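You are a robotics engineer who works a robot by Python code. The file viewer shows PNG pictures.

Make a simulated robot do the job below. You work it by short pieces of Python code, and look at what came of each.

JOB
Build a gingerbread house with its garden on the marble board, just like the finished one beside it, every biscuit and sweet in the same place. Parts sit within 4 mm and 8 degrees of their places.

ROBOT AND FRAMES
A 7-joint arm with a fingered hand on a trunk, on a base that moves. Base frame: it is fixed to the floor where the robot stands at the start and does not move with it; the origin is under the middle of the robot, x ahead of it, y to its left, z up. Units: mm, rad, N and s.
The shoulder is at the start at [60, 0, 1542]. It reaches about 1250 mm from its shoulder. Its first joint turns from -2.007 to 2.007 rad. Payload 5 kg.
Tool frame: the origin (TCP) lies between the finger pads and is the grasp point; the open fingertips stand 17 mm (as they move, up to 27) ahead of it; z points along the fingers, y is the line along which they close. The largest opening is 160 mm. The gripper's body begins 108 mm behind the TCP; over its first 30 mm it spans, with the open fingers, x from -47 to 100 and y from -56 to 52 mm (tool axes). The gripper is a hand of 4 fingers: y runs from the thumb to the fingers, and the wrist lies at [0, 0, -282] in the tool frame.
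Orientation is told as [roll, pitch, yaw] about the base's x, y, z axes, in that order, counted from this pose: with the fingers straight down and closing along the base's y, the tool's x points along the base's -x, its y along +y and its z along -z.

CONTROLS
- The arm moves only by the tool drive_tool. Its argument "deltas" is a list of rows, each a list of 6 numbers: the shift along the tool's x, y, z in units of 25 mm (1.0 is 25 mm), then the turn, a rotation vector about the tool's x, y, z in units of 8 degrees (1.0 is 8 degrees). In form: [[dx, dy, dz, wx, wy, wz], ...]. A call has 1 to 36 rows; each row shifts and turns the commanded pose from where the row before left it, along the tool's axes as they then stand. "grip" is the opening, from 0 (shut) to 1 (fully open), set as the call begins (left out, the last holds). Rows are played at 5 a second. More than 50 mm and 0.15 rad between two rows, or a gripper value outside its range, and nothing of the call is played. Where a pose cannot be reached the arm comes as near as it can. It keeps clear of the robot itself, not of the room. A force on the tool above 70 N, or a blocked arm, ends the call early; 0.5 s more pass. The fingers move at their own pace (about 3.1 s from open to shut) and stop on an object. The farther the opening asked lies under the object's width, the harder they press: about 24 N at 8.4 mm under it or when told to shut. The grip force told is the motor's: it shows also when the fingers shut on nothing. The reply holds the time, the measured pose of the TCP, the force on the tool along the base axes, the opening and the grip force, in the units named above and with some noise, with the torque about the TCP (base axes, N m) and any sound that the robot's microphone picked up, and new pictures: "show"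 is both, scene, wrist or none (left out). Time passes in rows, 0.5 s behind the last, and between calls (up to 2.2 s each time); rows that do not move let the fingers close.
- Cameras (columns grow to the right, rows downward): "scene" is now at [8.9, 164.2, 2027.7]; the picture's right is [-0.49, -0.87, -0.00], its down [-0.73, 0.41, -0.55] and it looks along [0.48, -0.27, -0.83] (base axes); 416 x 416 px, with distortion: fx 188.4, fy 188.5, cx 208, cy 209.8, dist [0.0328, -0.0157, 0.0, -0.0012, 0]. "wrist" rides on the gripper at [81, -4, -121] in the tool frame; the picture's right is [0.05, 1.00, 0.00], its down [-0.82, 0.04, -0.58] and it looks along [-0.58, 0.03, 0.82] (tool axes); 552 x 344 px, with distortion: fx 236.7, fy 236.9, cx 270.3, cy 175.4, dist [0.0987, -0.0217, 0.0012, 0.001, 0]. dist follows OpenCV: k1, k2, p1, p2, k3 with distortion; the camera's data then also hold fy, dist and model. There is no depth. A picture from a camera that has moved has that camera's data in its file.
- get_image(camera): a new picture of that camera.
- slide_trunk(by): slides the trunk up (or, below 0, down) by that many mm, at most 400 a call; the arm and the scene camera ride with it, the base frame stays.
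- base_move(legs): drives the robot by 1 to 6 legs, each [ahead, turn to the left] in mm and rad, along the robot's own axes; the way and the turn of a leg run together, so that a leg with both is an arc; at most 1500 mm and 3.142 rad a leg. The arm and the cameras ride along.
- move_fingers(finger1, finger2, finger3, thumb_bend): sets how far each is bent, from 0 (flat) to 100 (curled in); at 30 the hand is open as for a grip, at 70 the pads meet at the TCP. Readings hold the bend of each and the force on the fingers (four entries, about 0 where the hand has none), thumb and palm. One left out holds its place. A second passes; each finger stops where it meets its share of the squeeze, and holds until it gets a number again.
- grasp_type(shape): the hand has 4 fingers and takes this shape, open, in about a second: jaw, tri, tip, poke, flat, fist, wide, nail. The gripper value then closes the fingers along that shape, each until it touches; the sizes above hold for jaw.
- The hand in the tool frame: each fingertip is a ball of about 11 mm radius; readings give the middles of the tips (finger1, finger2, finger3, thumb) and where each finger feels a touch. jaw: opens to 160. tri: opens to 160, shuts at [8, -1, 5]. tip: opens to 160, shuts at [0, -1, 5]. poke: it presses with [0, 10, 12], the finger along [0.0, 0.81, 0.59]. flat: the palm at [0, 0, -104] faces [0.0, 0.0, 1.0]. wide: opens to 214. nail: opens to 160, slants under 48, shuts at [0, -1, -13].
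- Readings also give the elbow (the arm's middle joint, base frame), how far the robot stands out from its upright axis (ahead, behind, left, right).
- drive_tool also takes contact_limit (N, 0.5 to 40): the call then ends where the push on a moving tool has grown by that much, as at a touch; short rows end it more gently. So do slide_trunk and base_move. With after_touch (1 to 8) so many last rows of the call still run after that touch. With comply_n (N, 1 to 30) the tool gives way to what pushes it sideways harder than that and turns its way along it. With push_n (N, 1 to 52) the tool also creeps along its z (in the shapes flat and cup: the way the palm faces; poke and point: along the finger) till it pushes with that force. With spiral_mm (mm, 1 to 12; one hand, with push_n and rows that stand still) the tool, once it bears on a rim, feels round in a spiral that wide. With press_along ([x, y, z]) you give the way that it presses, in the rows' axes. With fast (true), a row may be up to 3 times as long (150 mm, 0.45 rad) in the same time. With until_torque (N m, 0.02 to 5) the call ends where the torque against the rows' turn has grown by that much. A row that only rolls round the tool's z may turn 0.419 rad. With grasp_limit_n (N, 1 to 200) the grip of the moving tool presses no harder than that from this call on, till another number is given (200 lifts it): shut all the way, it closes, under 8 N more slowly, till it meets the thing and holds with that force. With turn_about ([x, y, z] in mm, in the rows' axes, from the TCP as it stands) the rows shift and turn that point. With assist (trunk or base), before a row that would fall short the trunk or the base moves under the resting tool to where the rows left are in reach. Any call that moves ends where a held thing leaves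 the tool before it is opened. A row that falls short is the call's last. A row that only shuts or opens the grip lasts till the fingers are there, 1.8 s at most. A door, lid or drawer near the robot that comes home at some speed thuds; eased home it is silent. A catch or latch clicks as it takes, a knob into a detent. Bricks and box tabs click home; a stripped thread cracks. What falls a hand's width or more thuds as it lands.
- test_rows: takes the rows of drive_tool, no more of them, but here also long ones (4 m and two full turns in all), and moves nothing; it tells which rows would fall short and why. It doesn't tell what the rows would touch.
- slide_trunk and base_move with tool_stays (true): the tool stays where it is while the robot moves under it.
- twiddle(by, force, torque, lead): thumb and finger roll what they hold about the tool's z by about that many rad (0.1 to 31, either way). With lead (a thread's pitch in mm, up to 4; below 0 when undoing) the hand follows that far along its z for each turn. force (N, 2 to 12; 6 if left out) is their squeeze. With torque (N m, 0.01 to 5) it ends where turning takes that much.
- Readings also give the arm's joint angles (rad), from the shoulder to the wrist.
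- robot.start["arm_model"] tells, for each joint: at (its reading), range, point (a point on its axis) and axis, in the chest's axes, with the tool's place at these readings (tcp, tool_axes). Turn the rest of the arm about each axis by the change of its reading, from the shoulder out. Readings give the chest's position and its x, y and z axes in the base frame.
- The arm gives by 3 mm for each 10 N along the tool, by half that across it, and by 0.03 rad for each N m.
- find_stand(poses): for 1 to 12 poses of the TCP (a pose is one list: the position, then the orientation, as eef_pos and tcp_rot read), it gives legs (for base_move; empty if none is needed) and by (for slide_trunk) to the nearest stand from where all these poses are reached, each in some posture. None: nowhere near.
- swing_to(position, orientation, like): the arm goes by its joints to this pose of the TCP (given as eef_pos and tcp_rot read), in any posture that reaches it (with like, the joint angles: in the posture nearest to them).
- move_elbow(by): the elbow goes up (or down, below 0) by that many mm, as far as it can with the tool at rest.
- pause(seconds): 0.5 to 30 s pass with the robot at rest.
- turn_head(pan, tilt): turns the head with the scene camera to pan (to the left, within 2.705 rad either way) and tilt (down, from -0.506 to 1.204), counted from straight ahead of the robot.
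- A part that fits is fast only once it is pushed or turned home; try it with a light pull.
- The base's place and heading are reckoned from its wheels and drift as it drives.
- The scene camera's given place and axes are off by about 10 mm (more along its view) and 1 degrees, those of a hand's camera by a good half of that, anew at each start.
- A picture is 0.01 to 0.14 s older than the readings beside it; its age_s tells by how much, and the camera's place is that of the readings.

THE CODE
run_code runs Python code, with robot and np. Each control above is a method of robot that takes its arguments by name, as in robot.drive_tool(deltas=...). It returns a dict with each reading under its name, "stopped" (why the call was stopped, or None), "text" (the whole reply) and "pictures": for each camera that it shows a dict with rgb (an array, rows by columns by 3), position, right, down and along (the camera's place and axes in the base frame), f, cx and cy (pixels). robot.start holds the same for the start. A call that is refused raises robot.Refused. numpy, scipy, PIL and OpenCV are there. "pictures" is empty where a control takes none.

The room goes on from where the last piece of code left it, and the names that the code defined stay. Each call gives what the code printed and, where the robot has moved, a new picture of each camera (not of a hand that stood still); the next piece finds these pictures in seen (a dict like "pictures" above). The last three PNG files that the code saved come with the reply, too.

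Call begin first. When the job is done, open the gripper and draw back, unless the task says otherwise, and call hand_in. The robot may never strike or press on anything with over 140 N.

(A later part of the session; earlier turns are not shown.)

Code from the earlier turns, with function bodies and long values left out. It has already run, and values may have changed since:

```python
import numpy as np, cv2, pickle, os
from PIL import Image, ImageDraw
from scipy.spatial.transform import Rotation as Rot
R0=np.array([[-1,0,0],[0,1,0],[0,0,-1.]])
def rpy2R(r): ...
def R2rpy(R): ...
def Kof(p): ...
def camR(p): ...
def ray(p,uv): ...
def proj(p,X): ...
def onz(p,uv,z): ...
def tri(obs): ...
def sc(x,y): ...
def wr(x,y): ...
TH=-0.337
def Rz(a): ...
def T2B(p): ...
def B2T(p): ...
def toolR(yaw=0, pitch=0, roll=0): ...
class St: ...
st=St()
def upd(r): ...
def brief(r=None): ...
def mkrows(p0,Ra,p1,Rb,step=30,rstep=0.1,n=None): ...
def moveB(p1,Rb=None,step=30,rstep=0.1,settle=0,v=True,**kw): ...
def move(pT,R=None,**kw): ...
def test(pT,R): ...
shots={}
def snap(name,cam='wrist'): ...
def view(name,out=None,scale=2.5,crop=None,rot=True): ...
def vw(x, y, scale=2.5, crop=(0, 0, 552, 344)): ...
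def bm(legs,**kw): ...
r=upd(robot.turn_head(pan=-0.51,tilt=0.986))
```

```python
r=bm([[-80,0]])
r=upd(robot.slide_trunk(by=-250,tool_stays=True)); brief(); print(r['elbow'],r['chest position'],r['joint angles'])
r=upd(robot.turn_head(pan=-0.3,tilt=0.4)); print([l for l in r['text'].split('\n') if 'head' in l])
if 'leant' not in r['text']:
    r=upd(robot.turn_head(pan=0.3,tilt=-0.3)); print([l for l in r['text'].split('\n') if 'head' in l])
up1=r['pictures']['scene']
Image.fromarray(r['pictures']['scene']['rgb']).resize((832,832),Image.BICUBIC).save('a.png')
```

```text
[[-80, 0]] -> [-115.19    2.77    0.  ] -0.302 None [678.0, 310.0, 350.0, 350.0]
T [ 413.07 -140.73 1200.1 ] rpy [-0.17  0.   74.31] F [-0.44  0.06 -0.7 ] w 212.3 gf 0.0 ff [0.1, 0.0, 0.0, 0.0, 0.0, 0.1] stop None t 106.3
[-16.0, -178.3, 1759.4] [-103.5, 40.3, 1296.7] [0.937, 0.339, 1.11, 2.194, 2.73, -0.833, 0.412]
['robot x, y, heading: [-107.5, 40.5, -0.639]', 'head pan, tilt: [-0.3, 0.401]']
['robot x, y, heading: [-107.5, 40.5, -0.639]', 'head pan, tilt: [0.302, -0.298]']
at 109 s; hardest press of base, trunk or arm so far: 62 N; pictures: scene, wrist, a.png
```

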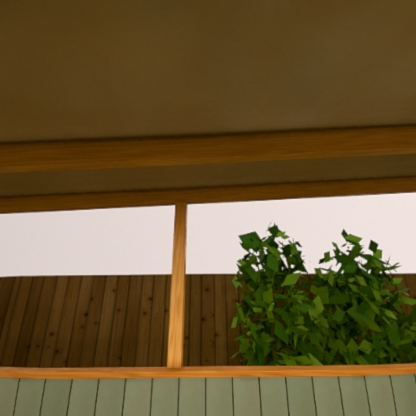

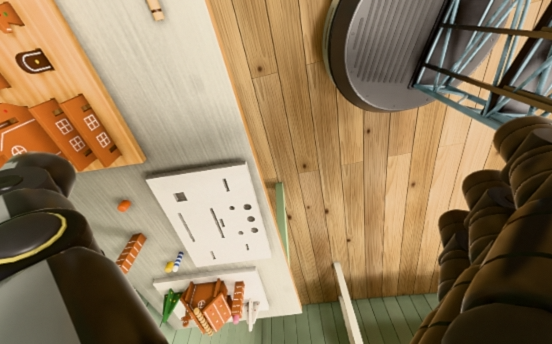

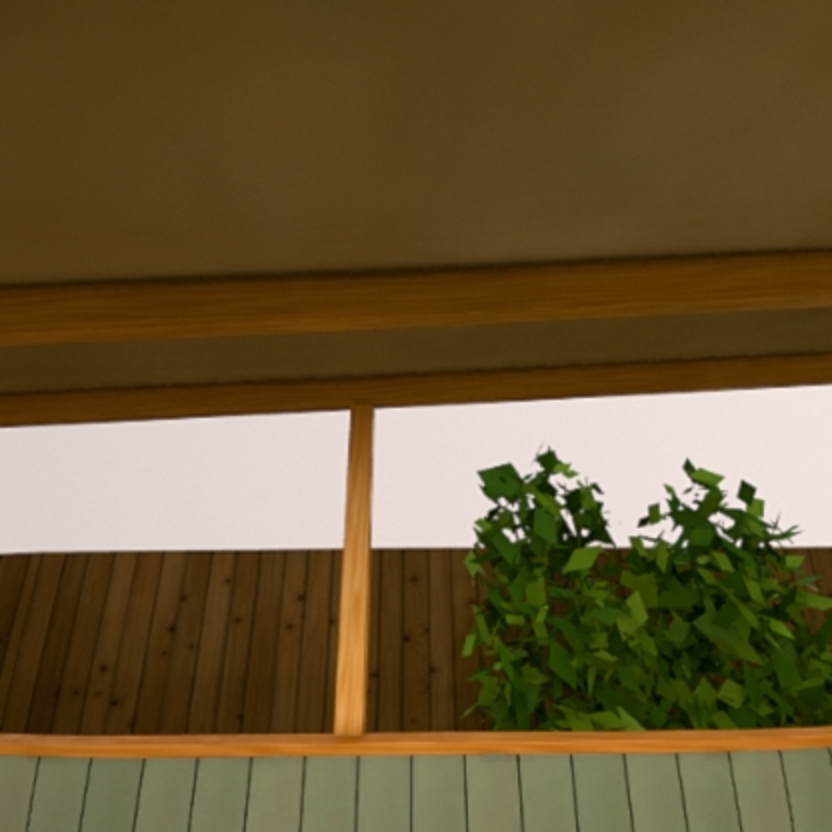

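```python
def onx(p,uv,x):
    o,d=ray(p,uv); o=B2T(o); d=B2T(d); return o+d*(x-o[0])/d[0]
print('cam',B2T(up1['position']))
for uv in [(5,213),(180,204),(410,192),(180,370)]: print(onx(up1,uv,1090))
r=upd(robot.slide_trunk(by=-120,tool_stays=True)); brief()
up2=snap('up2','scene'); view('up2',scale=2,rot=False)
print('cam',B2T(up2['position']))
```

```text
cam [ -15.68  217.13 1911.  ]
[1090.   1441.2  2232.49]
[1090.    394.77 2288.99]
[ 1090.   -1033.57  2365.25]
[1090.    355.19 1445.69]
T [ 413.   -140.54 1200.1 ] rpy [-0.17  0.06 74.31] F [0.18 0.38 0.3 ] w 212.3 gf 0.1 ff [0.1, 0.0, 0.0, 0.0, 0.0, 0.0] stop None t 112.0
cam [ -15.62  217.26 1792.8 ]
at 112 s; hardest press of base, trunk or arm so far: 62 N; pictures: scene, wrist, up2.png
```

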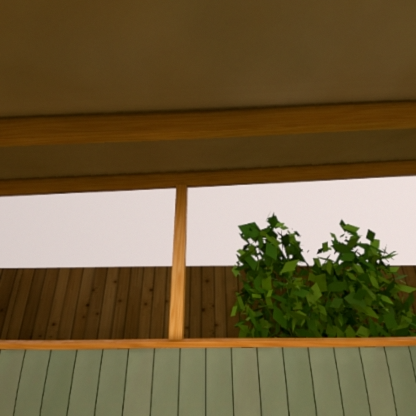

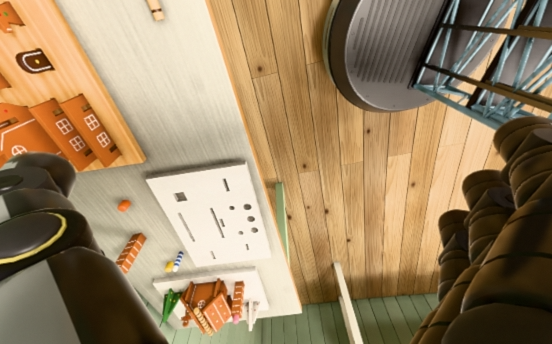

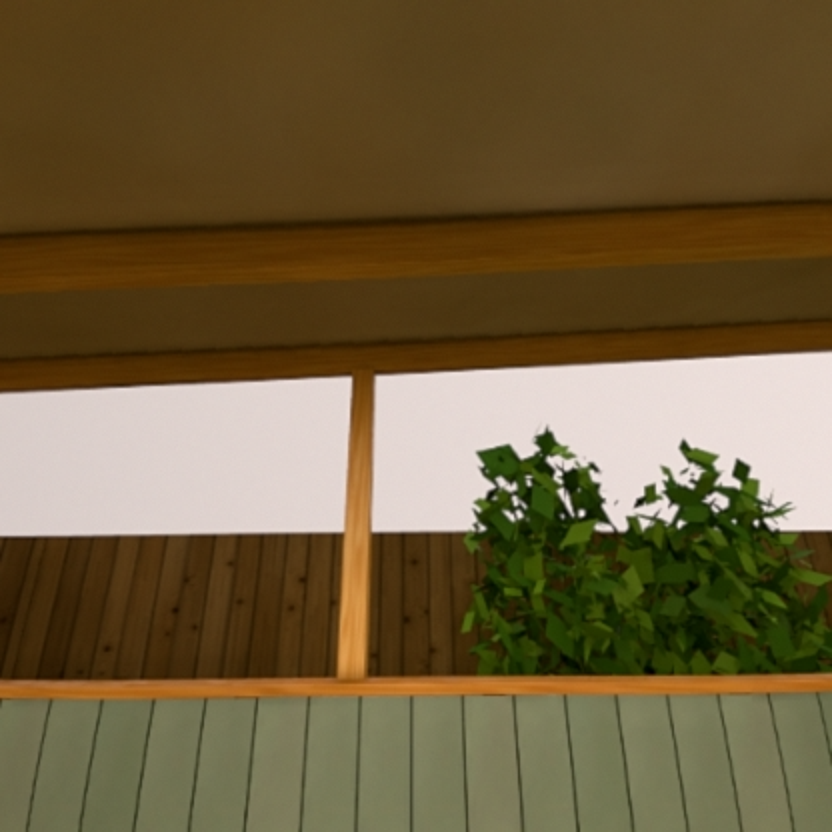

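```python
r=upd(robot.turn_head(pan=-0.3,tilt=0.95)); print([l for l in r['text'].split('\n') if 'head' in l])
r=upd(robot.slide_trunk(by=150,tool_stays=True)); brief(); print(r['chest position'])
r=bm([[0,0.25]])
if not r['stopped']: r=bm([[290,0]])
print(B2T(r['chest position']),r['joint angles']); brief()
```

```text
['robot x, y, heading: [-107.5, 40.5, -0.639]', 'head pan, tilt: [-0.302, 0.949]']
T [ 411.91 -139.55 1199.  ] rpy [-0.17  0.   74.31] F [-0.26  0.44 -0.2 ] w 212.3 gf 0.1 ff [0.0, 0.0, 0.0, 0.0, 0.0, 0.0] stop None t 116.8
[-102.9, 42.0, 1326.6]
[[0, 0.25]] -> [-107.78    3.67    0.  ] -0.056 None [679.0, 310.0, 350.0, 350.0]
[[290, 0]] -> [180.23 -13.89   0.  ] -0.056 None [680.0, 310.0, 350.0, 350.0]
[ 181.63  -12.44 1325.9 ] [0.942, 0.442, 1.145, 2.218, 2.576, -0.812, 0.55]
T [ 724.26  -25.77 1198.4 ] rpy [-0.23 -0.06 88.41] F [-0.22  0.03 -0.3 ] w 212.3 gf 0.1 ff [0.1, 0.1, 0.1, 0.1, 0.0, 0.1] stop None t 120.5
at 120 s; hardest press of base, trunk or arm so far: 62 N; pictures: scene, wrist
```

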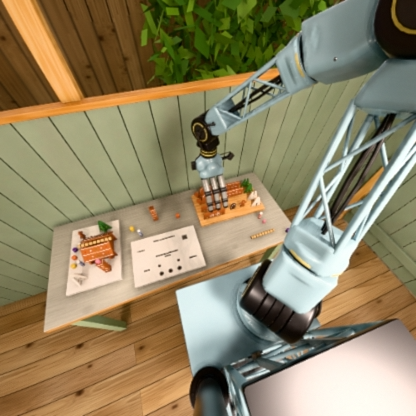

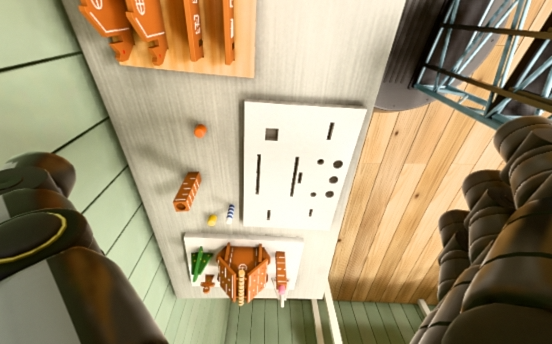

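```python
def eul(R): return Rot.from_matrix(Rz(-TH)@R@R0.T).as_euler('xyz',degrees=True)
move((680,150,1050),toolR(90),settle=2)
for i in range(6):
    r=upd(robot.pause(seconds=0.5)); print(B2T(st.p),eul(st.R),r['force'],r['joint angles'],r['chest position'])
for i in range(4):
    r=robot.get_image(camera='wrist'); p=r['pictures']['wrist']; print(r['eef_pos'],p['position'],p['along']*100)
for i in range(5):
    r=upd(robot.drive_tool(deltas=[[0,1/25,0,0,0,0]])); print(B2T(st.p),eul(st.R))
for i in range(5):
    r=upd(robot.drive_tool(deltas=[[0,-1/25,0,0,0,0]])); print(B2T(st.p),eul(st.R))
print(r.keys())
```

```text
T [ 680.4   152.03 1048.8 ] rpy [ 0.17  0.23 90.24] F [-0.07  0.19  0.1 ] w 212.3 gf 0.0 ff [0.0, 0.1, 0.0, 0.0, 0.0, 0.0] stop None t 122.8
[ 680.25  151.55 1049.  ] [ 0.17  0.23 90.24] [-0.3, 0.1, 0.1] [0.257, 0.634, 0.782, 2.306, 2.222, -0.555, 1.206] [166.4, -71.0, 1324.7]
[ 680.35  151.59 1049.  ] [ 0.17  0.23 90.24] [0.5, 0.1, 0.0] [0.257, 0.634, 0.782, 2.306, 2.222, -0.555, 1.206] [166.5, -71.0, 1324.7]
[ 680.35  151.59 1049.  ] [ 0.17  0.23 90.24] [-0.2, -0.8, -0.2] [0.257, 0.634, 0.782, 2.306, 2.222, -0.555, 1.206] [166.5, -70.9, 1324.7]
[ 680.35  151.59 1049.  ] [ 0.17  0.23 90.24] [-0.3, -0.4, 0.6] [0.257, 0.634, 0.782, 2.306, 2.222, -0.555, 1.206] [166.5, -70.9, 1324.7]
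[ 680.35  151.59 1049.  ] [ 0.17  0.23 90.24] [0.2, -0.1, -0.1] [0.257, 0.634, 0.782, 2.306, 2.222, -0.555, 1.206] [166.5, -70.9, 1324.7]
[ 680.35  151.59 1049.  ] [ 0.17  0.23 90.24] [-0.6, -0.5, -0.3] [0.257, 0.634, 0.782, 2.306, 2.222, -0.555, 1.206] [166.5, -70.9, 1324.7]
Traceback (most recent call last):
  File "code27", line 7, in <module>
    r=robot.get_image(camera='wrist'); p=r['pictures']['wrist']; print(r['eef_pos'],p['position'],p['along']*100)
                                                                       ~^^^^^^^^^^^
KeyError: 'eef_pos'
at 126 s; hardest press of base, trunk or arm so far: 62 N; pictures: scene, wrist
```

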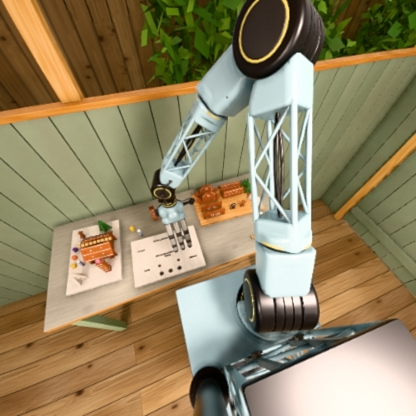

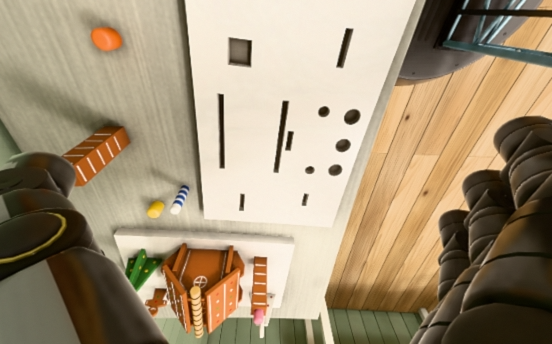

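```python
print(r.keys())
for i in range(3):
    r=robot.get_image(camera='wrist'); p=r['pictures']['wrist']; print(p['position'],p['along']*100, (p['position']-st.p)@st.R)
for i in range(6):
    r=upd(robot.drive_tool(deltas=[[0,1/25,0,0,0,0]])); print(B2T(st.p),eul(st.R))
for i in range(6):
    r=upd(robot.drive_tool(deltas=[[0,-1/25,0,0,0,0]])); print(B2T(st.p),eul(st.R))
for i in range(3):
    r=upd(robot.drive_tool(deltas=[[0,0,0,0,0,0]]*3)); print(B2T(st.p),eul(st.R))
print(r.keys())
```

```text
dict_keys(['stopped', 'text', 'taken', 'pictures'])
[ 669.6 -158.7 1169.7] [ 15.82  55.33 -81.79] [  80.45   -3.37 -120.39]
[ 669.6 -158.7 1169.7] [ 15.82  55.33 -81.79] [  80.45   -3.37 -120.39]
[ 669.6 -158.7 1169.7] [ 15.82  55.33 -81.79] [  80.45   -3.37 -120.39]
[ 678.24  150.64 1049.1 ] [ 0.06  0.17 90.18]
[ 676.    150.07 1048.9 ] [ 0.17  0.11 90.07]
[ 676.47  150.86 1050.1 ] [ 0.06  0.23 90.18]
[ 674.64  150.65 1049.7 ] [ 0.17  0.17 90.18]
[ 673.88  150.7  1050.9 ] [ 0.17  0.17 90.18]
[ 673.81  150.57 1049.  ] [ 0.17  0.17 90.18]
[ 674.2   150.07 1049.3 ] [ 0.11  0.23 90.24]
[ 676.15  150.86 1050.  ] [ 0.11  0.23 90.24]
[ 675.63  149.62 1050.4 ] [ 0.11  0.17 90.18]
[ 676.22  150.35 1049.7 ] [ 0.11  0.17 90.18]
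[ 676.19  150.45 1049.7 ] [ 0.11  0.17 90.18]
[ 679.84  149.71 1051.2 ] [ 0.11  0.17 90.18]
[ 679.58  149.84 1051.1 ] [ 0.11  0.17 90.18]
[ 679.49  149.8  1051.1 ] [ 0.11  0.17 90.18]
[ 679.49  149.8  1051.1 ] [ 0.11  0.17 90.18]
dict_keys(['stopped', 'text', 'clock', 'eef_pos', 'tcp_rot', 'force', 'mean force', 'wrist_torque', 'grip_width', 'gripper_force', 'shape', 'bend', 'finger forces', 'fingertips', 'joint angles', 'elbow', "joints allow a turn about the tool's z of", 'trunk travel left (down, up)', 'robot x, y, heading', 'stands out', 'chest position', 'chest axes', 'head pan, tilt', 'hardest press of base, trunk or arm so far', 'stops so far', 'pictures'])
at 134 s; hardest press of base, trunk or arm so far: 62 N; pictures: scene, wrist
```

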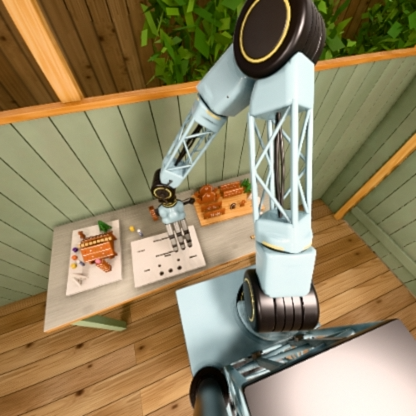

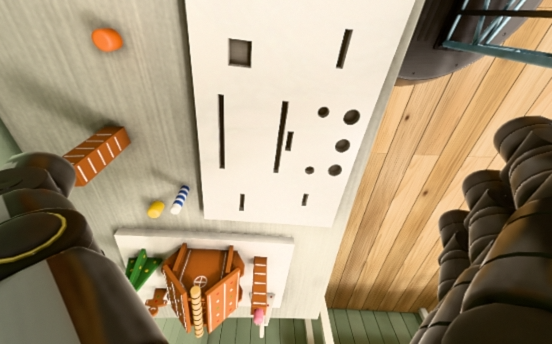

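```python
def gray(p): return cv2.cvtColor(p['rgb'],cv2.COLOR_RGB2GRAY).astype(np.float32)
ref=None
for i,d in enumerate([0,1,1,1,1,-1,-1,-1,-1,0.5,0.5,0.5,-1.5]):
    r=upd(robot.drive_tool(deltas=[[0,d/25,0,0,0,0]]+[[0]*6]*2,show='wrist')); p=r['pictures']['wrist']
    g=gray(p)[20:190,200:370]
    if ref is None: ref=g; c0=p['position']; p0=st.p.copy()
    w=np.eye(2,3,dtype=np.float32); cv2.findTransformECC(ref,g,w,cv2.MOTION_TRANSLATION)
    print(d,B2T(st.p-p0),B2T(p['position']-c0),(p['position']-st.p)@st.R,w[:,2]*350/237, Rot.from_matrix(st.R.T@camR(p)).as_rotvec(degrees=True))
```

```text
0 [0. 0. 0.] [0. 0. 0.] [  80.07   -3.38 -119.27] [-0.  0.] [-28.14 -26.81  84.09]
1 [-1.21  0.42 -1.1 ] [-0.78 -0.49 -1.2 ] [  81.1    -3.68 -119.09] [-1.32  0.55] [-28.22 -26.95  84.1 ]
1 [-2.1   0.54 -0.7 ] [-2.01 -1.23 -0.5 ] [  81.72   -3.86 -119.54] [-2.13  0.1 ] [-28.17 -26.57  84.04]
1 [-3.44  1.66 -0.9 ] [-2.41  0.53 -0.6 ] [  81.2    -4.4  -119.57] [-2.9  -0.34] [-28.17 -26.72  84.07]
1 [-4.46  0.03  0.2 ] [-4.23 -0.63  0.3 ] [  80.85   -3.81 -119.28] [-4.04 -0.33] [-28.17 -26.82  83.98]
-1 [-4.18  2.25 -0.2 ] [-3.  -0.2  0.2] [  82.64   -4.75 -119.58] [-2.67 -0.97] [-28.19 -26.69  84.04]
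-1 [-4.27  2.21 -0.3 ] [-3.  -0.2  0.1] [  82.61   -4.84 -119.58] [-2.74 -0.91] [-28.19 -26.69  84.03]
-1 [-1.98  1.11 -0.1 ] [-1.59  0.29  0.  ] [  81.01   -3.97 -119.28] [-1.26 -0.55] [-28.23 -26.75  83.94]
-1 [-0.17  1.1  -0.9 ] [ 0.19 -0.25 -0.8 ] [  81.54   -3.94 -119.28] [-0.05 -0.37] [-28.17 -26.64  84.09]
0.5 [-0.17  1.1  -0.9 ] [ 0.19 -0.25 -0.8 ] [  81.54   -3.94 -119.28] [-0.02 -0.3 ] [-28.17 -26.64  84.08]
0.5 [-0.89  0.11 -0.6 ] [-1.32 -0.78 -0.6 ] [  81.08   -3.15 -119.18] [-1.29  0.22] [-28.25 -26.74  83.98]
0.5 [-0.92  0.21 -0.6 ] [-1.32 -0.78 -0.6 ] [  81.17   -3.18 -119.18] [-1.25  0.17] [-28.25 -26.74  83.98]
-1.5 [0.48 1.65 0.1 ] [0.63 0.33 0.7 ] [  81.52   -3.72 -119.78] [ 0.4  -0.76] [-28.28 -26.77  83.94]
at 143 s; hardest press of base, trunk or arm so far: 62 N; pictures: scene, wrist
```

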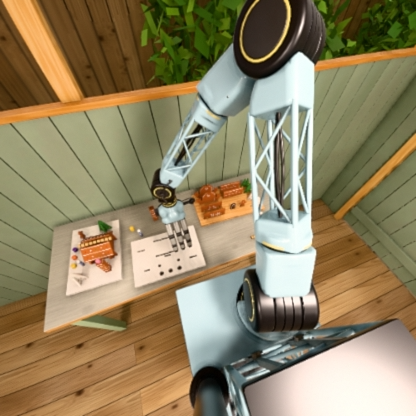

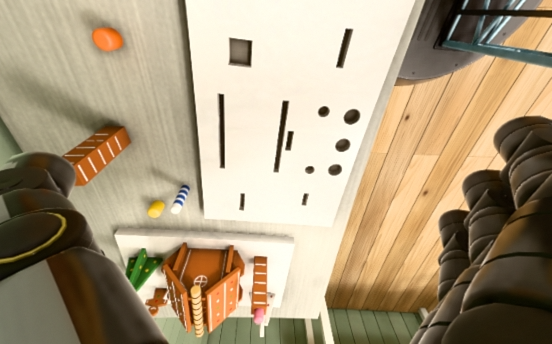

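```python
lib3 = r'''
MNT_p=np.array([81.2,-3.9,-119.45]); MNT_R=Rot.from_rotvec([-28.19,-26.73,84.03],degrees=True).as_matrix()
def eul(R): return Rot.from_matrix(Rz(-TH)@R@R0.T).as_euler('xyz',degrees=True)
def tcp_from_cam(p):
    R=camR(p)@MNT_R.T; return np.array(p['position'])-R@MNT_p,R
def sync(p=None,R=None):
    st.cp=(st.p if p is None else p).copy(); st.cR=(st.R if R is None else R).copy()
def extra(r):
    std=('clock','eef_pos','tcp_rot','force','mean force','wrist_torque','grip_width','gripper_force','shape','bend','finger forces','fingertips','joint angles','elbow','joints allow','trunk travel','robot x','stands out','chest','head pan','hardest press','stops so far')
    return [l for l in r['text'].split('\n') if l and not l.startswith(std)]
def brief(r=None):
    r=r or st.r
    print('T',B2T(st.p).round(1),'rpy',eul(st.R).round(1),'F',B2T(r.get('mean force',r['force'])).round(1),'Tq',B2T(r['wrist_torque']).round(2),'w',r['grip_width'],'gf',r['gripper_force'],'ff',r.get('finger forces'),extra(r) or '')
def drive(rows,v=True,**kw):
    kw.setdefault('show','wrist')
    r=upd(robot.drive_tool(deltas=[[float(x) for x in q] for q in rows],**kw))
    if 'wrist' in r['pictures']:
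        st.pic=r['pictures']['wrist']; st.p,st.R=tcp_from_cam(st.pic)
    if r['stopped'] or 'out of reach' in r['text'] or any(k in kw for k in('push_n','comply_n','spiral_mm')): sync()
    else:
        for q in rows:
            st.cp=st.cp+st.cR@np.array(q[:3])*25; st.cR=st.cR@Rot.from_rotvec(np.array(q[3:])*np.radians(8)).as_matrix()
    if v or r['stopped'] or 'out of reach' in r['text']: brief(r)
    return r
def moveB(p1,Rb=None,step=30,rstep=0.1,settle=0,v=True,**kw):
    if Rb is None: Rb=st.cR
    rows=mkrows(st.cp,st.cR,p1,Rb,step,rstep)+[[0]*6]*settle
    while rows:
        r=drive(rows[:36],v=v and len(rows)<=36,**kw); rows=rows[36:]
        if r['stopped'] or 'out of reach' in r['text']:
            if 'contact_limit' not in kw: raise RuntimeError('move stopped')
            break
    return r
def move(pT,R=None,**kw): return moveB(T2B(pT),R,**kw)
def rel(d,**kw): return moveB(st.cp+T2B(d),None,**kw)
def goto(pT,R=None,tol=0.7,n=3,v=True,**kw):
    # move, then correct the rest by the camera's pose
    if R is None: R=st.cR.copy()
    kw.setdefault('settle',2)
    r=move(pT,R,v=False,**kw); tp=T2B(pT)
    for i in range(n):
        e=tp-st.p; er=Rot.from_matrix(R@st.R.T).as_rotvec()
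        if np.abs(B2T(e)).max()<tol and np.linalg.norm(er)<0.005: break
        g=1.0 if i==0 and (np.linalg.norm(e)>1.5 or np.linalg.norm(er)>0.005) else 0.7
        r=moveB(st.cp+g*e,Rot.from_rotvec(g*er).as_matrix()@st.cR,settle=2,v=False)
    c_off=st.cp-tp
    # take the reached place as the commanded one
    st.cp=tp.copy(); st.cR=R.copy()
    if v: brief(r)
    return r
def test(pT,R): return robot.test_rows(deltas=mkrows(st.cp,st.cR,T2B(pT),R,n=12))['text']
def snap(name,cam='wrist',n=1):
    ps=[robot.get_image(camera=cam)['pictures'][cam] for i in range(n)]
    p=dict(ps[-1])
    if n>1: p['rgb']=np.mean([q['rgb'] for q in ps],0).round().astype(np.uint8)
    if cam=='wrist': p['tcp'],p['tR']=tcp_from_cam(p)
    p['joints']=st.r.get('joint angles'); shots[name]=p
    pickle.dump(p,open('shot_%s.pkl'%name,'wb'))
    return p
'''
open('lib3.py','w').write(lib3); exec(lib3)
p=snap('t'); sync(p['tcp'],p['tR'])
views=[('c0',(680,150,1000),(90,0)),('c1',(680,260,1000),(90,20)),('c2',(640,40,960),(90,-15)),('c3',(600,140,980),(45,0)),('c4',(590,240,980),(5,0)),('c5',(680,240,1000),(5,25)),('c6',(740,140,1010),(135,0)),('c7',(770,240,1020),(180,0)),('c8',(680,240,1010),(180,20)),('c9',(700,330,1020),(230,0)),('c10',(680,330,1020),(270,0)),('c11',(680,220,1000),(270,15))]
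for n,pT,(yw,pt) in views:
    goto(pT,toolR(yw,pt)); snap(n,n=2); print(n,st.r['joint angles'])
def sheet(names,out,cols=3,scale=1.0,rot=True):
    ims=[Image.fromarray(shots[n]['rgb']) for n in names]; w,h=int(ims[0].width*scale),int(ims[0].height*scale)
    S=Image.new('RGB',(w*cols,h*((len(ims)+cols-1)//cols)))
    for i,im in enumerate(ims):
        im=im.resize((w,h),Image.BICUBIC); S.paste(im.rotate(180) if rot else im,(w*(i%cols),h*(i//cols)))
    S.save(out)
sheet([v[0] for v in views],'a.png')
```

```text
T [ 679.7  152.  1000.5] rpy [ 0.1 -0.3 90.2] F [0.2 0.4 0.2] Tq [ 0.02 -0.02  0.02] w 212.3 gf 0.0 ff [0.0, 0.0, 0.0, 0.0, 0.0, 0.0] 
c0 [0.162, 0.707, 0.654, 2.302, 2.086, -0.466, 1.319]
T [ 679.6  258.9 1000.5] rpy [ 0.1 20.1 90. ] F [-0.1 -0.1 -0.1] Tq [ 0.02 -0.    0.02] w 212.3 gf 0.1 ff [0.0, 0.0, 0.1, 0.0, 0.0, 0.1] 
c1 [-0.251, 0.829, 0.618, 2.037, 2.194, -0.922, 1.499]
T [639.4  39.3 960.1] rpy [  0.1 -14.8  90.1] F [ 0.1  0.  -0. ] Tq [-0.03 -0.02 -0.02] w 212.3 gf 0.1 ff [0.1, 0.0, 0.0, 0.0, 0.1, 0.0] 
c2 [0.499, 0.763, 0.546, 2.443, 2.004, -0.119, 1.005]
T [599.7 139.5 979.9] rpy [ 0.4 -0.2 44.9] F [ 0.5 -0.1  0. ] Tq [-0.03 -0.01  0.  ] w 212.3 gf 0.0 ff [0.1, 0.0, 0.0, 0.0, 0.0, 0.0] 
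c3 [-0.325, 0.593, 0.138, 2.475, 2.423, -0.105, 1.892]
T [589.1 240.2 981.2] rpy [0.1 0.2 5.1] F [ 0.3 -0.2 -0. ] Tq [ 0.01  0.   -0.03] w 212.3 gf 0.0 ff [0.1, 0.1, 0.1, 0.0, 0.1, 0.0] 
c4 [-0.55, 0.614, 0.141, 2.382, 2.669, -0.169, 2.564]
T [ 678.7  239.9 1000.9] rpy [ 0.2 25.1  5.1] F [-0.4 -0.1  0. ] Tq [-0.03  0.02 -0.03] w 212.3 gf 0.0 ff [0.0, 0.0, 0.0, 0.0, 0.0, 0.0] 
c5 [0.033, 0.916, 0.686, 1.925, 2.69, -0.923, 2.337]
T [ 738.2  140.  1010.3] rpy [  0.2  -0.1 134.9] F [-0.   0.1 -0.4] Tq [-0.01 -0.    0.  ] w 212.3 gf 0.1 ff [0.0, 0.0, 0.0, 0.0, 0.0, 0.0] 
c6 [0.468, 0.956, 1.021, 2.171, 1.902, -0.826, 0.557]
T [ 768.6  240.3 1019.2] rpy [  0.2  -0.3 179.9] F [-0.3  0.   0.3] Tq [-0.05 -0.02  0.04] w 212.3 gf 0.1 ff [0.0, 0.1, 0.0, 0.0, 0.1, 0.0] 
c7 [0.321, 1.089, 1.117, 2.007, 1.888, -0.995, -0.145]
T [ 679.8  238.8 1009.2] rpy [ -0.3  19.9 179.7] F [ 0.1  0.  -0.1] Tq [0.02 0.01 0.04] w 212.3 gf 0.0 ff [0.0, 0.0, 0.0, 0.0, 0.0, 0.0] 
c8 [0.202, 0.946, 1.028, 2.398, 1.285, -0.937, 0.618]
T [ 700.1  330.2 1022. ] rpy [  -0.4    0.1 -130.3] F [-0.4  0.1  0.2] Tq [-0.01  0.02 -0.05] w 212.3 gf 0.0 ff [0.0, 0.0, 0.0, 0.0, 0.0, 0.1] 
c9 [0.148, 1.075, 1.129, 2.044, 1.883, -0.981, -0.805]
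T [ 680.7  329.  1019.2] rpy [  0.2  -0.1 -89.7] F [-0.1 -0.  -0.4] Tq [-0.01 -0.01 -0.03] w 212.3 gf 0.1 ff [0.0, 0.0, 0.0, 0.0, 0.1, 0.0] 
c10 [0.166, 1.121, 1.183, 2.087, 1.813, -1.037, -1.433]
T [ 680.4  219.2 1000.6] rpy [ -0.3  14.9 -89.9] F [ 0.2 -0.3 -0.1] Tq [ 0.01 -0.02 -0.02] w 212.3 gf 0.1 ff [0.1, 0.0, 0.1, 0.1, 0.0, 0.0] 
c11 [0.564, 1.171, 1.196, 2.297, 1.649, -0.775, -1.559]
at 196 s; hardest press of base, trunk or arm so far: 62 N; pictures: scene, wrist, a.png
```

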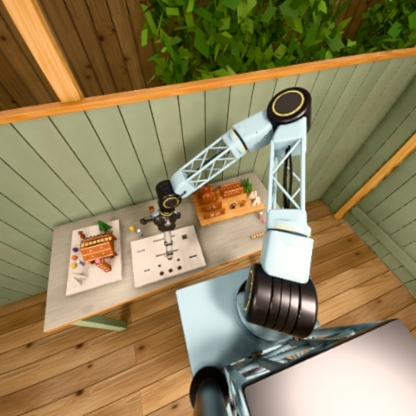

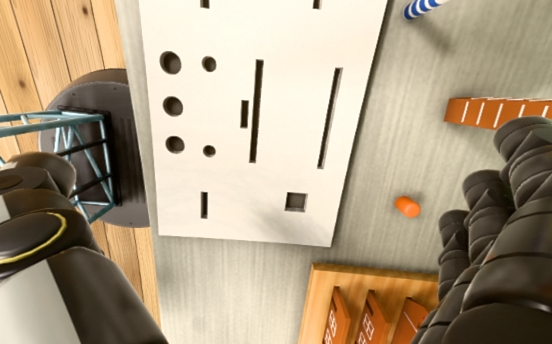

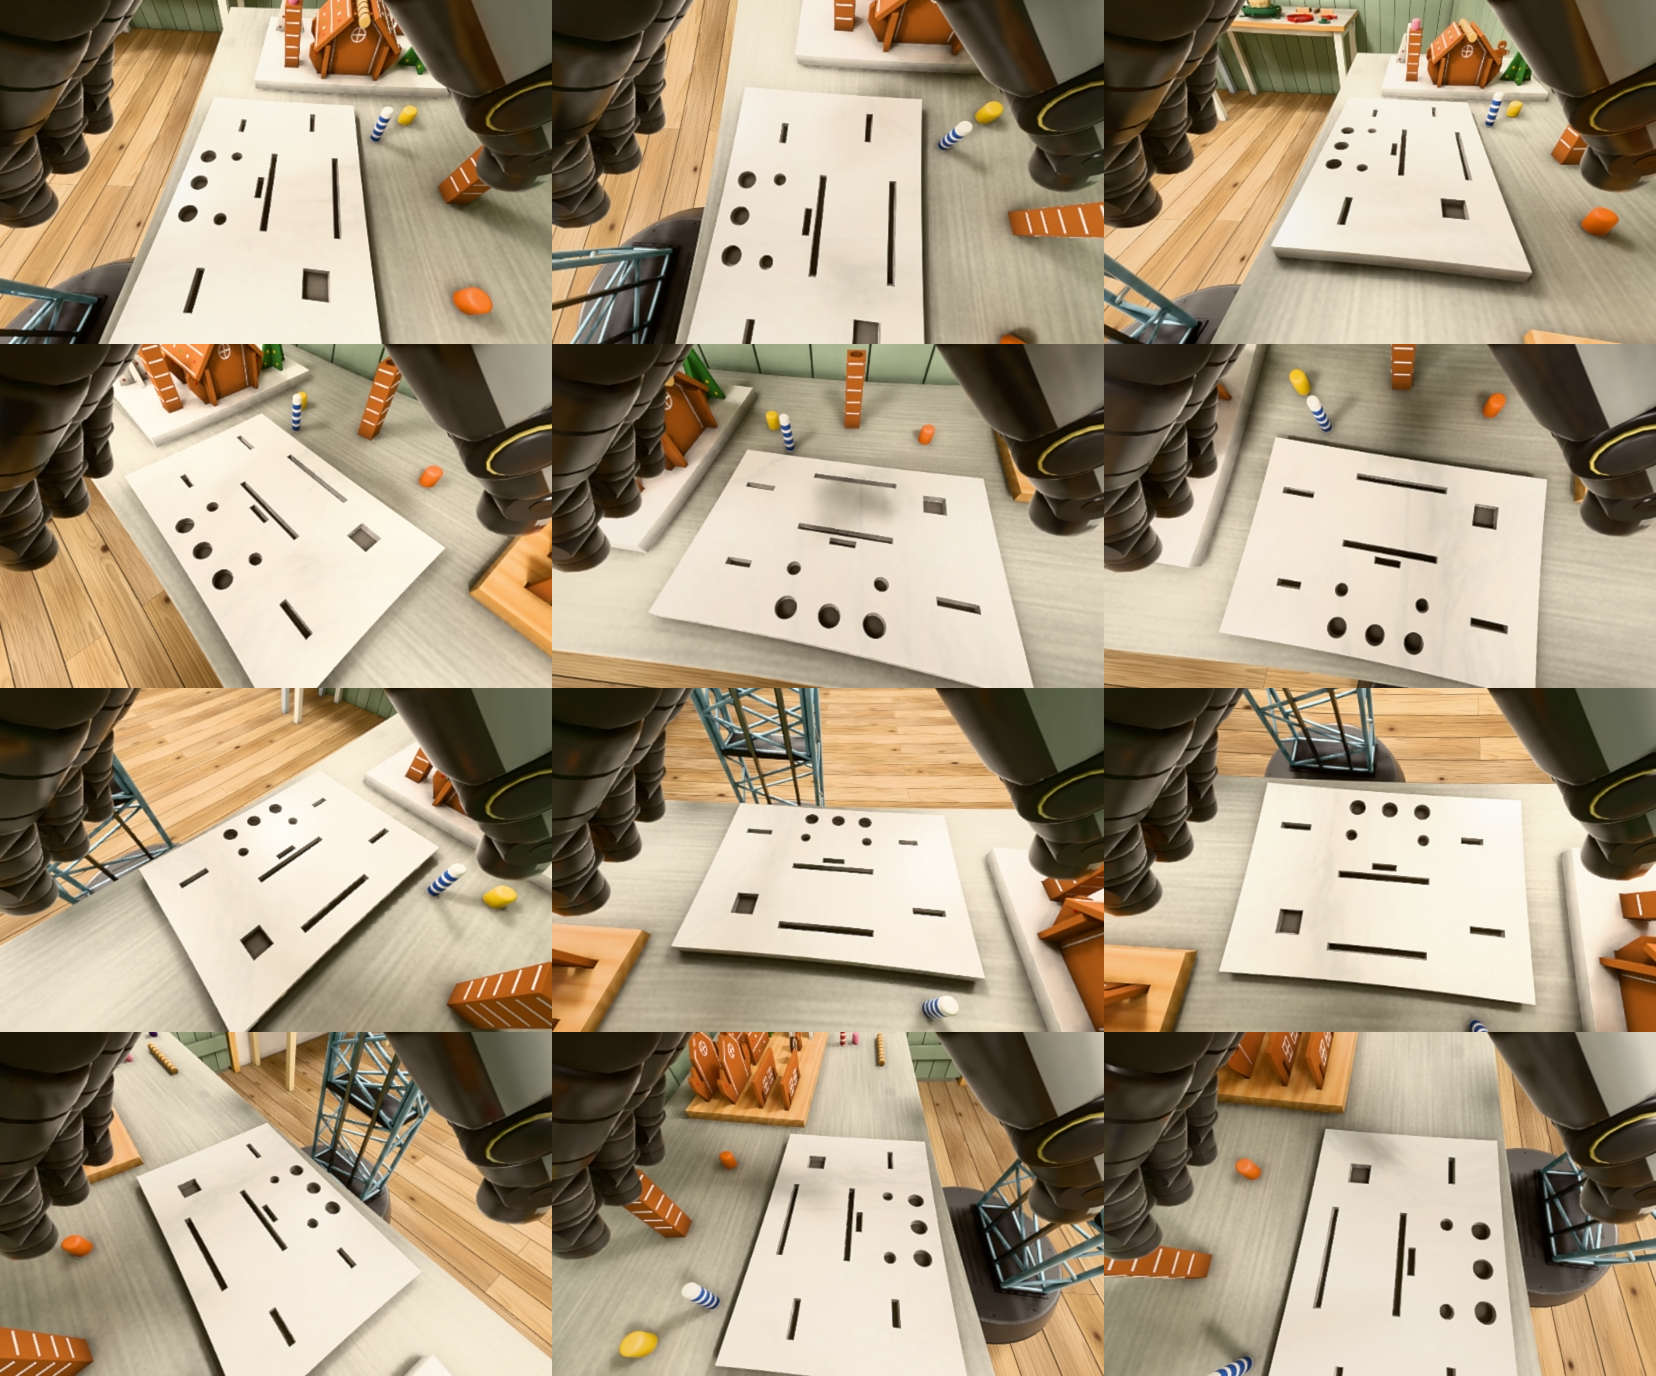

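```python
def rectify(p,O,U,V,ur,vr,res=0.25):
    # plane points O+u*U+v*V (table frame); picture: u to the right, v upward
    us=np.arange(ur[0],ur[1],res); vs=np.arange(vr[1],vr[0],-res)
    uu,vv=np.meshgrid(us,vs); X=np.array(O,float)+uu[...,None]*np.array(U,float)+vv[...,None]*np.array(V,float)
    uv=projf(p,X.reshape(-1,3)@Rz(TH).T).reshape(uu.shape+(2,)).astype(np.float32)
    return cv2.remap(p['rgb'],uv[...,0],uv[...,1],cv2.INTER_CUBIC)
def projf(p,X,Rc=None,pos=None):
    Rc=camR(p) if Rc is None else Rc; pos=np.array(p['position']) if pos is None else pos
    Y=(np.atleast_2d(X)-pos)@Rc; z=np.maximum(Y[:,2],1e-3); x=Y[:,0]/z; y=Y[:,1]/z; r2=np.minimum(x*x+y*y,3.0)
    k1,k2,p1,p2,k3=p['dist']; f=1+k1*r2+k2*r2*r2+k3*r2**3
    return np.stack([p['f']*(x*f+2*p1*x*y+p2*(r2+2*x*x))+p['cx'],p['fy']*(y*f+p1*(r2+2*y*y)+2*p2*x*y)+p['cy']],1)
def grid(img,ur,vr,res,step=20,col=(0,120,255),sg=(1,1)):
    im=Image.fromarray(img); d=ImageDraw.Draw(im,'RGBA')
    for u in np.arange(np.ceil(ur[0]/step)*step,ur[1],step):
        x=(u-ur[0])/res; d.line([(x,0),(x,im.height)],fill=col+(90,)); d.text((x+2,2),'%g'%(sg[0]*u),fill=col)
    for v in np.arange(np.ceil(vr[0]/step)*step,vr[1],step):
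        y=(vr[1]-v)/res; d.line([(0,y),(im.width,y)],fill=col+(90,)); d.text((2,y+2),'%g'%(sg[1]*v),fill=col)
    return im
def topview(p,z,xr,yr,res=0.3,step=20):
    ur=(-yr[1],-yr[0]); return grid(rectify(p,(0,0,z),(0,-1,0),(1,0,0),ur,xr,res),ur,xr,res,step,sg=(-1,1))
topview(shots['c8'],832,(520,830),(30,450)).save('a.png')
```

```text
at 196 s; hardest press of base, trunk or arm so far: 62 N; pictures: a.png
```

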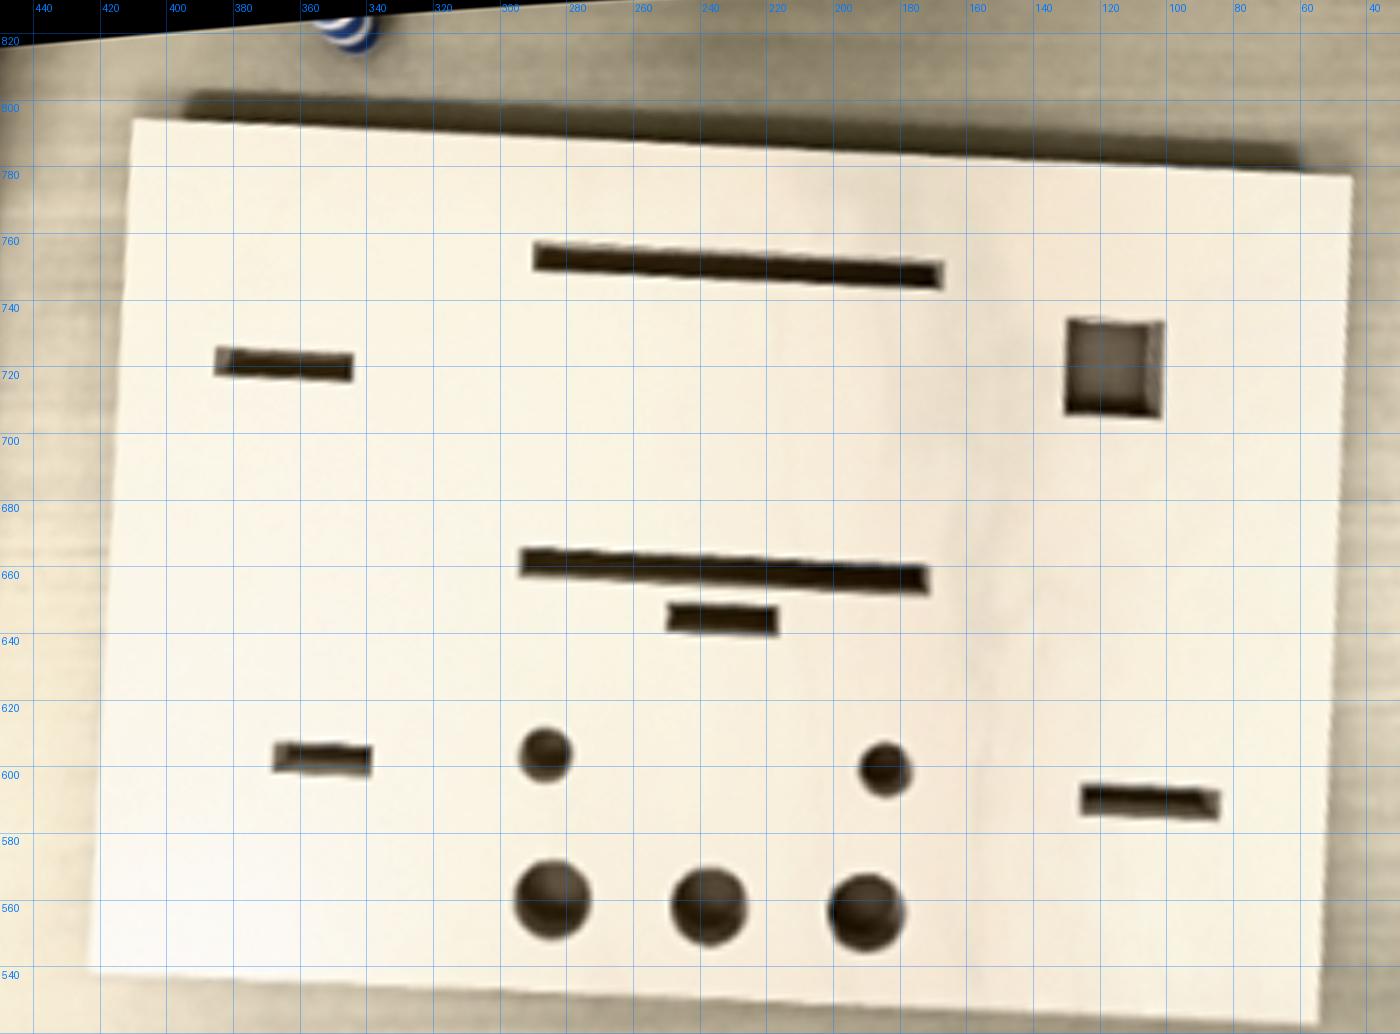

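```python
from scipy.optimize import least_squares
from scipy import ndimage as ndi
H0=dict(gB=(750,228.5,123,9),gF=(658.5,232.5,123,9),door=(644,233,33,9),green=(720.5,364.5,41,9),white=(589.5,105,41,9),man=(602,353,29,9),chim=(719.5,115.5,29,29),red=(603.5,286,16,16),blue=(599,184,16,16),purple=(560,284,23,23),orange=(558,237,23,23),yellow=(556,190,23,23))
cal=dict(d=np.zeros(6))
def fix(p,d=None):
    d=cal['d'] if d is None else d
    q=dict(p); tp,tR=tcp_from_cam(p)
    Rc=tR@Rot.from_rotvec(d[3:]).as_matrix()@MNT_R
    q['position']=tp+tR@(MNT_p+d[:3]); q['right'],q['down'],q['along']=Rc.T
    q['tcp'],q['tR']=tp,tR
    return q
def detect(p,H,z,ang,search=9):
    out={}
    U=Rz(ang)@[1,0,0];V=Rz(ang)@[0,1,0]
    for n,(x,y,L,Wd) in H.items():
        c=np.array([x,y,z]); hu,hv=Wd/2+search,L/2+search
        cs=projf(p,np.array([T2B(c+a*U*(Wd/2+2)+b*V*(L/2+2)) for a in(-1,1) for b in(-1,1)]))
        if cs[:,0].min()<4 or cs[:,0].max()>547 or cs[:,1].min()<4 or cs[:,1].max()>339: continue
        res=0.2; g=rectify(p,c,U,V,(-hu,hu),(-hv,hv),res).astype(float).mean(2)
        wh=np.percentile(g,80)
        m=g<wh*0.76; lab,k=ndi.label(m); best=None
        for i in range(1,k+1):
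            yy,xx=np.nonzero(lab==i); A=len(xx)*res*res; A0=L*Wd*(0.785 if n in('red','blue','purple','orange','yellow') else 1)
            if xx.min()==0 or yy.min()==0 or xx.max()==g.shape[1]-1 or yy.max()==g.shape[0]-1: continue
            if 0.7<A/A0<1.4:
                u=-hu+xx.mean()*res; v=hv-yy.mean()*res
                if best is None or u*u+v*v<best[0]**2+best[1]**2: best=(u,v,A/A0,xx.std()*res*12**.5,yy.std()*res*12**.5,np.polyfit(-yy,xx,1)[0])
        if best: out[n]=(projf(p,T2B(c+best[0]*U+best[1]*V))[0],best)
    return out
names=[v[0] for v in views]; H=dict(H0); zb=832; ang=np.radians(-2.5)
for it in range(3):
    obs={n:detect(fix(shots[n]),H,zb,ang,search=12 if it==0 else 6) for n in names}
    hk=list(H)
    def resid(x):
        r=[]
        for n in names:
            q=fix(shots[n],x[:6]*[1,1,1,.01,.01,.01])
            for k,(uv,b) in obs[n].items():
                i=hk.index(k); r+=list(projf(q,T2B([x[7+2*i],x[8+2*i],x[6]]))[0]-uv)
        return np.array(r)
    x0=np.r_[cal['d']/[1,1,1,.01,.01,.01],zb,np.ravel([H[k][:2] for k in hk])]
    so=least_squares(resid,x0,loss='soft_l1',f_scale=0.7); x=so.x
    cal['d']=x[:6]*[1,1,1,.01,.01,.01]; zb=x[6]
    for i,k in enumerate(hk): H[k]=(x[7+2*i],x[8+2*i])+H[k][2:]
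    print([len(obs[n]) for n in names],'rms',so.fun.std(),x[:7], 'sd',np.sqrt(np.diag(np.linalg.inv(so.jac.T@so.jac)))[:7]*so.fun.std())
for k in hk: print(k,np.round(H[k][:2],1),np.median([obs[n][k][1] for n in names if k in obs[n]],0))
for n in names: print(n,np.mean([b[:2] for uv,b in obs[n].values()],0),np.std([b[:2] for uv,b in obs[n].values()],0))
```

```text
[12, 10, 2, 12, 12, 12, 12, 12, 12, 12, 12, 10] rms 0.33870808589555373 [  1.24  -3.43  -7.88  -0.45   0.86   0.04 840.13] sd [0.47 0.46 0.77 0.12 0.12 0.15 0.31]
[12, 10, 12, 12, 12, 12, 12, 12, 12, 12, 12, 10] rms 0.3269772041746471 [  1.06  -3.4   -7.76  -0.44   0.88   0.03 840.12] sd [0.41 0.41 0.71 0.11 0.1  0.12 0.29]
[12, 10, 11, 12, 12, 12, 12, 12, 12, 12, 12, 10] rms 0.32775659683710134 [  1.09  -3.48  -7.71  -0.45   0.87   0.01 840.11] sd [0.42 0.41 0.72 0.12 0.11 0.12 0.29]
gB [751.7 230.1] [  0.11  -0.1    1.02   9.17 123.77   0.  ]
gF [660.4 233.9] [ -0.09   0.06   1.07   9.61 123.48   0.  ]
door [646.2 235.2] [-0.05  0.02  1.1   9.6  33.97  0.01]
green [722.5 366.2] [-0.06  0.12  1.02  8.98 41.96  0.01]
white [591.2 107.5] [ 0.08  0.29  1.11  9.71 42.14  0.  ]
man [604.9 354.4] [ 0.04 -0.01  1.06  9.38 29.54  0.  ]
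chim [720.6 117.8] [ 0.27  0.28  1.05 29.39 30.06  0.  ]
red [605.9 288. ] [-0.09  0.1   1.09 14.48 14.46 -0.01]
blue [601.  186.4] [ 0.03  0.22  1.09 14.56 14.43  0.02]
purple [562.9 286. ] [ 0.03  0.01  1.07 20.71 20.56 -0.  ]
orange [560.7 239.3] [ 0.    0.03  1.08 20.79 20.61  0.  ]
yellow [558.5 192.5] [ 0.04  0.22  1.09 20.86 20.7   0.01]
c0 [-0.18  0.83] [0.1  0.31]
c1 [-0.08 -0.38] [0.16 0.27]
c2 [0.1  0.15] [0.19 0.31]
c3 [-0.31 -0.44] [0.2  0.59]
c4 [ 0.13 -0.14] [0.35 0.61]
c5 [ 0.08 -0.29] [0.11 0.24]
c6 [-0.14 -0.45] [0.3  0.37]
c7 [0.06 0.46] [0.17 0.25]
c8 [-0.49  0.35] [0.09 0.15]
c9 [0.34 0.4 ] [0.28 0.19]
c10 [ 0.37 -0.2 ] [0.25 0.89]
c11 [0.47 0.05] [0.07 0.24]
at 196 s; hardest press of base, trunk or arm so far: 62 N; pictures: none, as the robot has not moved
```

```python
goto((680,100,1020),toolR(90))
for sh in ['jaw','tri','tip']:
    upd(robot.grasp_type(shape=sh))
    for g in (0.2,0.05):
        r=drive([[0]*6]*3,grip=g,v=False); r=drive([[0]*6]*3,v=False); print(sh,g,r['grip_width'],r['fingertips'],r['bend']); snap('h_%s_%g'%(sh,g))
sheet(['h_%s_%g'%(a,b) for a in ['jaw','tri','tip'] for b in (0.2,0.05)],'a.png',cols=2,scale=1.4)
```

```text
T [ 680.2  168.9 1008.8] rpy [  7.1   9.2 -13. ] F [-0.1  0.8 -0.5] Tq [-0.03  0.01  0.01] w 212.3 gf 0.1 ff [0.0, 0.1, 0.1, 0.0, 0.1, 0.1] ['out of reach, approached as far as the arm can: row 14 (row 14: joint 7 at its end (1 is at the shoulder); short by 2.0 mm and 0.052 rad)']
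Traceback (most recent call last):
  File "code33", line 2, in <module>
    goto((680,100,1020),toolR(90))
    ~~~~^^^^^^^^^^^^^^^^^^^^^^^^^^
RuntimeError: move stopped
at 200 s; hardest press of base, trunk or arm so far: 62 N; pictures: scene, wrist
```

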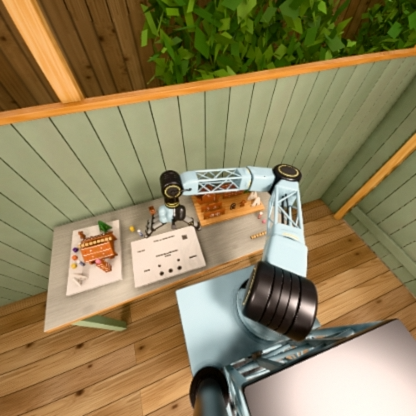

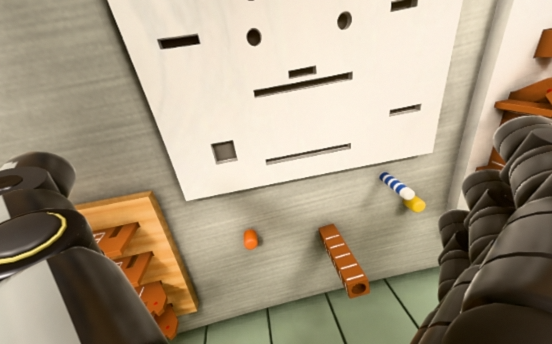

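```python
def yawof(R,j7=None):
    y=np.degrees(np.arctan2(*( (Rz(-TH)@R@R0.T)[[1,0],0] )))
    if j7 is None: return (y+20)%360-20
    est=150-np.degrees(j7); return est+((y-est+180)%360-180)
def move(pT,R=None,**kw):
    if R is not None:
        y0=yawof(st.cR,st.r['joint angles'][6]); y1=yawof(R)
        if abs(y1-y0)>150:
            k={a:b for a,b in kw.items() if a in('step','rstep')}
            moveB((st.cp+T2B(pT))/2,toolR((y0+y1)/2),v=False,**k)
            if abs(y1-y0)>300: raise RuntimeError('too far')
    return moveB(T2B(pT),R,**kw)
move((680,150,1020),toolR(260),v=False)
goto((680,100,1020),toolR(90))
for sh in ['jaw','tri','tip']:
    upd(robot.grasp_type(shape=sh))
    for g in (0.2,0.05):
        r=drive([[0]*6]*3,grip=g,v=False); r=drive([[0]*6]*3,v=False); print(sh,g,r['grip_width'],r['fingertips'],r['bend']); snap('h_%s_%g'%(sh,g))
sheet(['h_%s_%g'%(a,b) for a in ['jaw','tri','tip'] for b in (0.2,0.05)],'a.png',cols=2,scale=1.4)
```

```text
T [ 679.3  100.6 1020.3] rpy [ 0.1  0.  90.1] F [ 0.1 -0.6  0.4] Tq [0.03 0.01 0.02] w 212.3 gf 0.0 ff [0.0, 0.0, 0.0, 0.0, 0.0, 0.1] 
jaw 0.2 31.8 [[30.3, 26.3, 6.1], [-0.2, 26.6, 5.8], [-30.7, 26.5, 6.2], [-0.4, -27.4, 4.9]] [62.0, 62.0, 62.0, 62.0]
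jaw 0.05 7.7 [[29.9, 14.6, 6.3], [0.1, 14.0, 7.5], [-30.3, 14.4, 6.6], [-0.8, -18.1, 4.1]] [68.0, 68.0, 68.0, 68.0]
tri 0.2 32.4 [[29.8, 25.4, 6.5], [0.0, 26.5, 5.9], [-30.2, 124.7, -14.8], [-0.9, -28.8, 3.7]] [62.0, 62.0, 2.0, 62.0]
tri 0.05 6.9 [[30.2, 13.9, 6.3], [-0.1, 14.2, 5.4], [-30.2, 124.7, -14.8], [-0.1, -15.5, 4.4]] [68.0, 68.0, 1.0, 68.0]
tip 0.2 33.3 [[30.6, 125.0, -15.3], [-0.4, 25.8, 5.8], [-29.4, 119.0, -9.3], [-0.2, -29.0, 3.5]] [1.0, 63.0, 5.0, 62.0]
tip 0.05 8.0 [[29.4, 122.7, -15.2], [0.2, 14.4, 6.7], [-30.7, 125.3, -15.2], [-0.3, -16.2, 4.2]] [2.0, 68.0, 1.0, 68.0]
at 236 s; hardest press of base, trunk or arm so far: 62 N; pictures: scene, wrist, a.png
```

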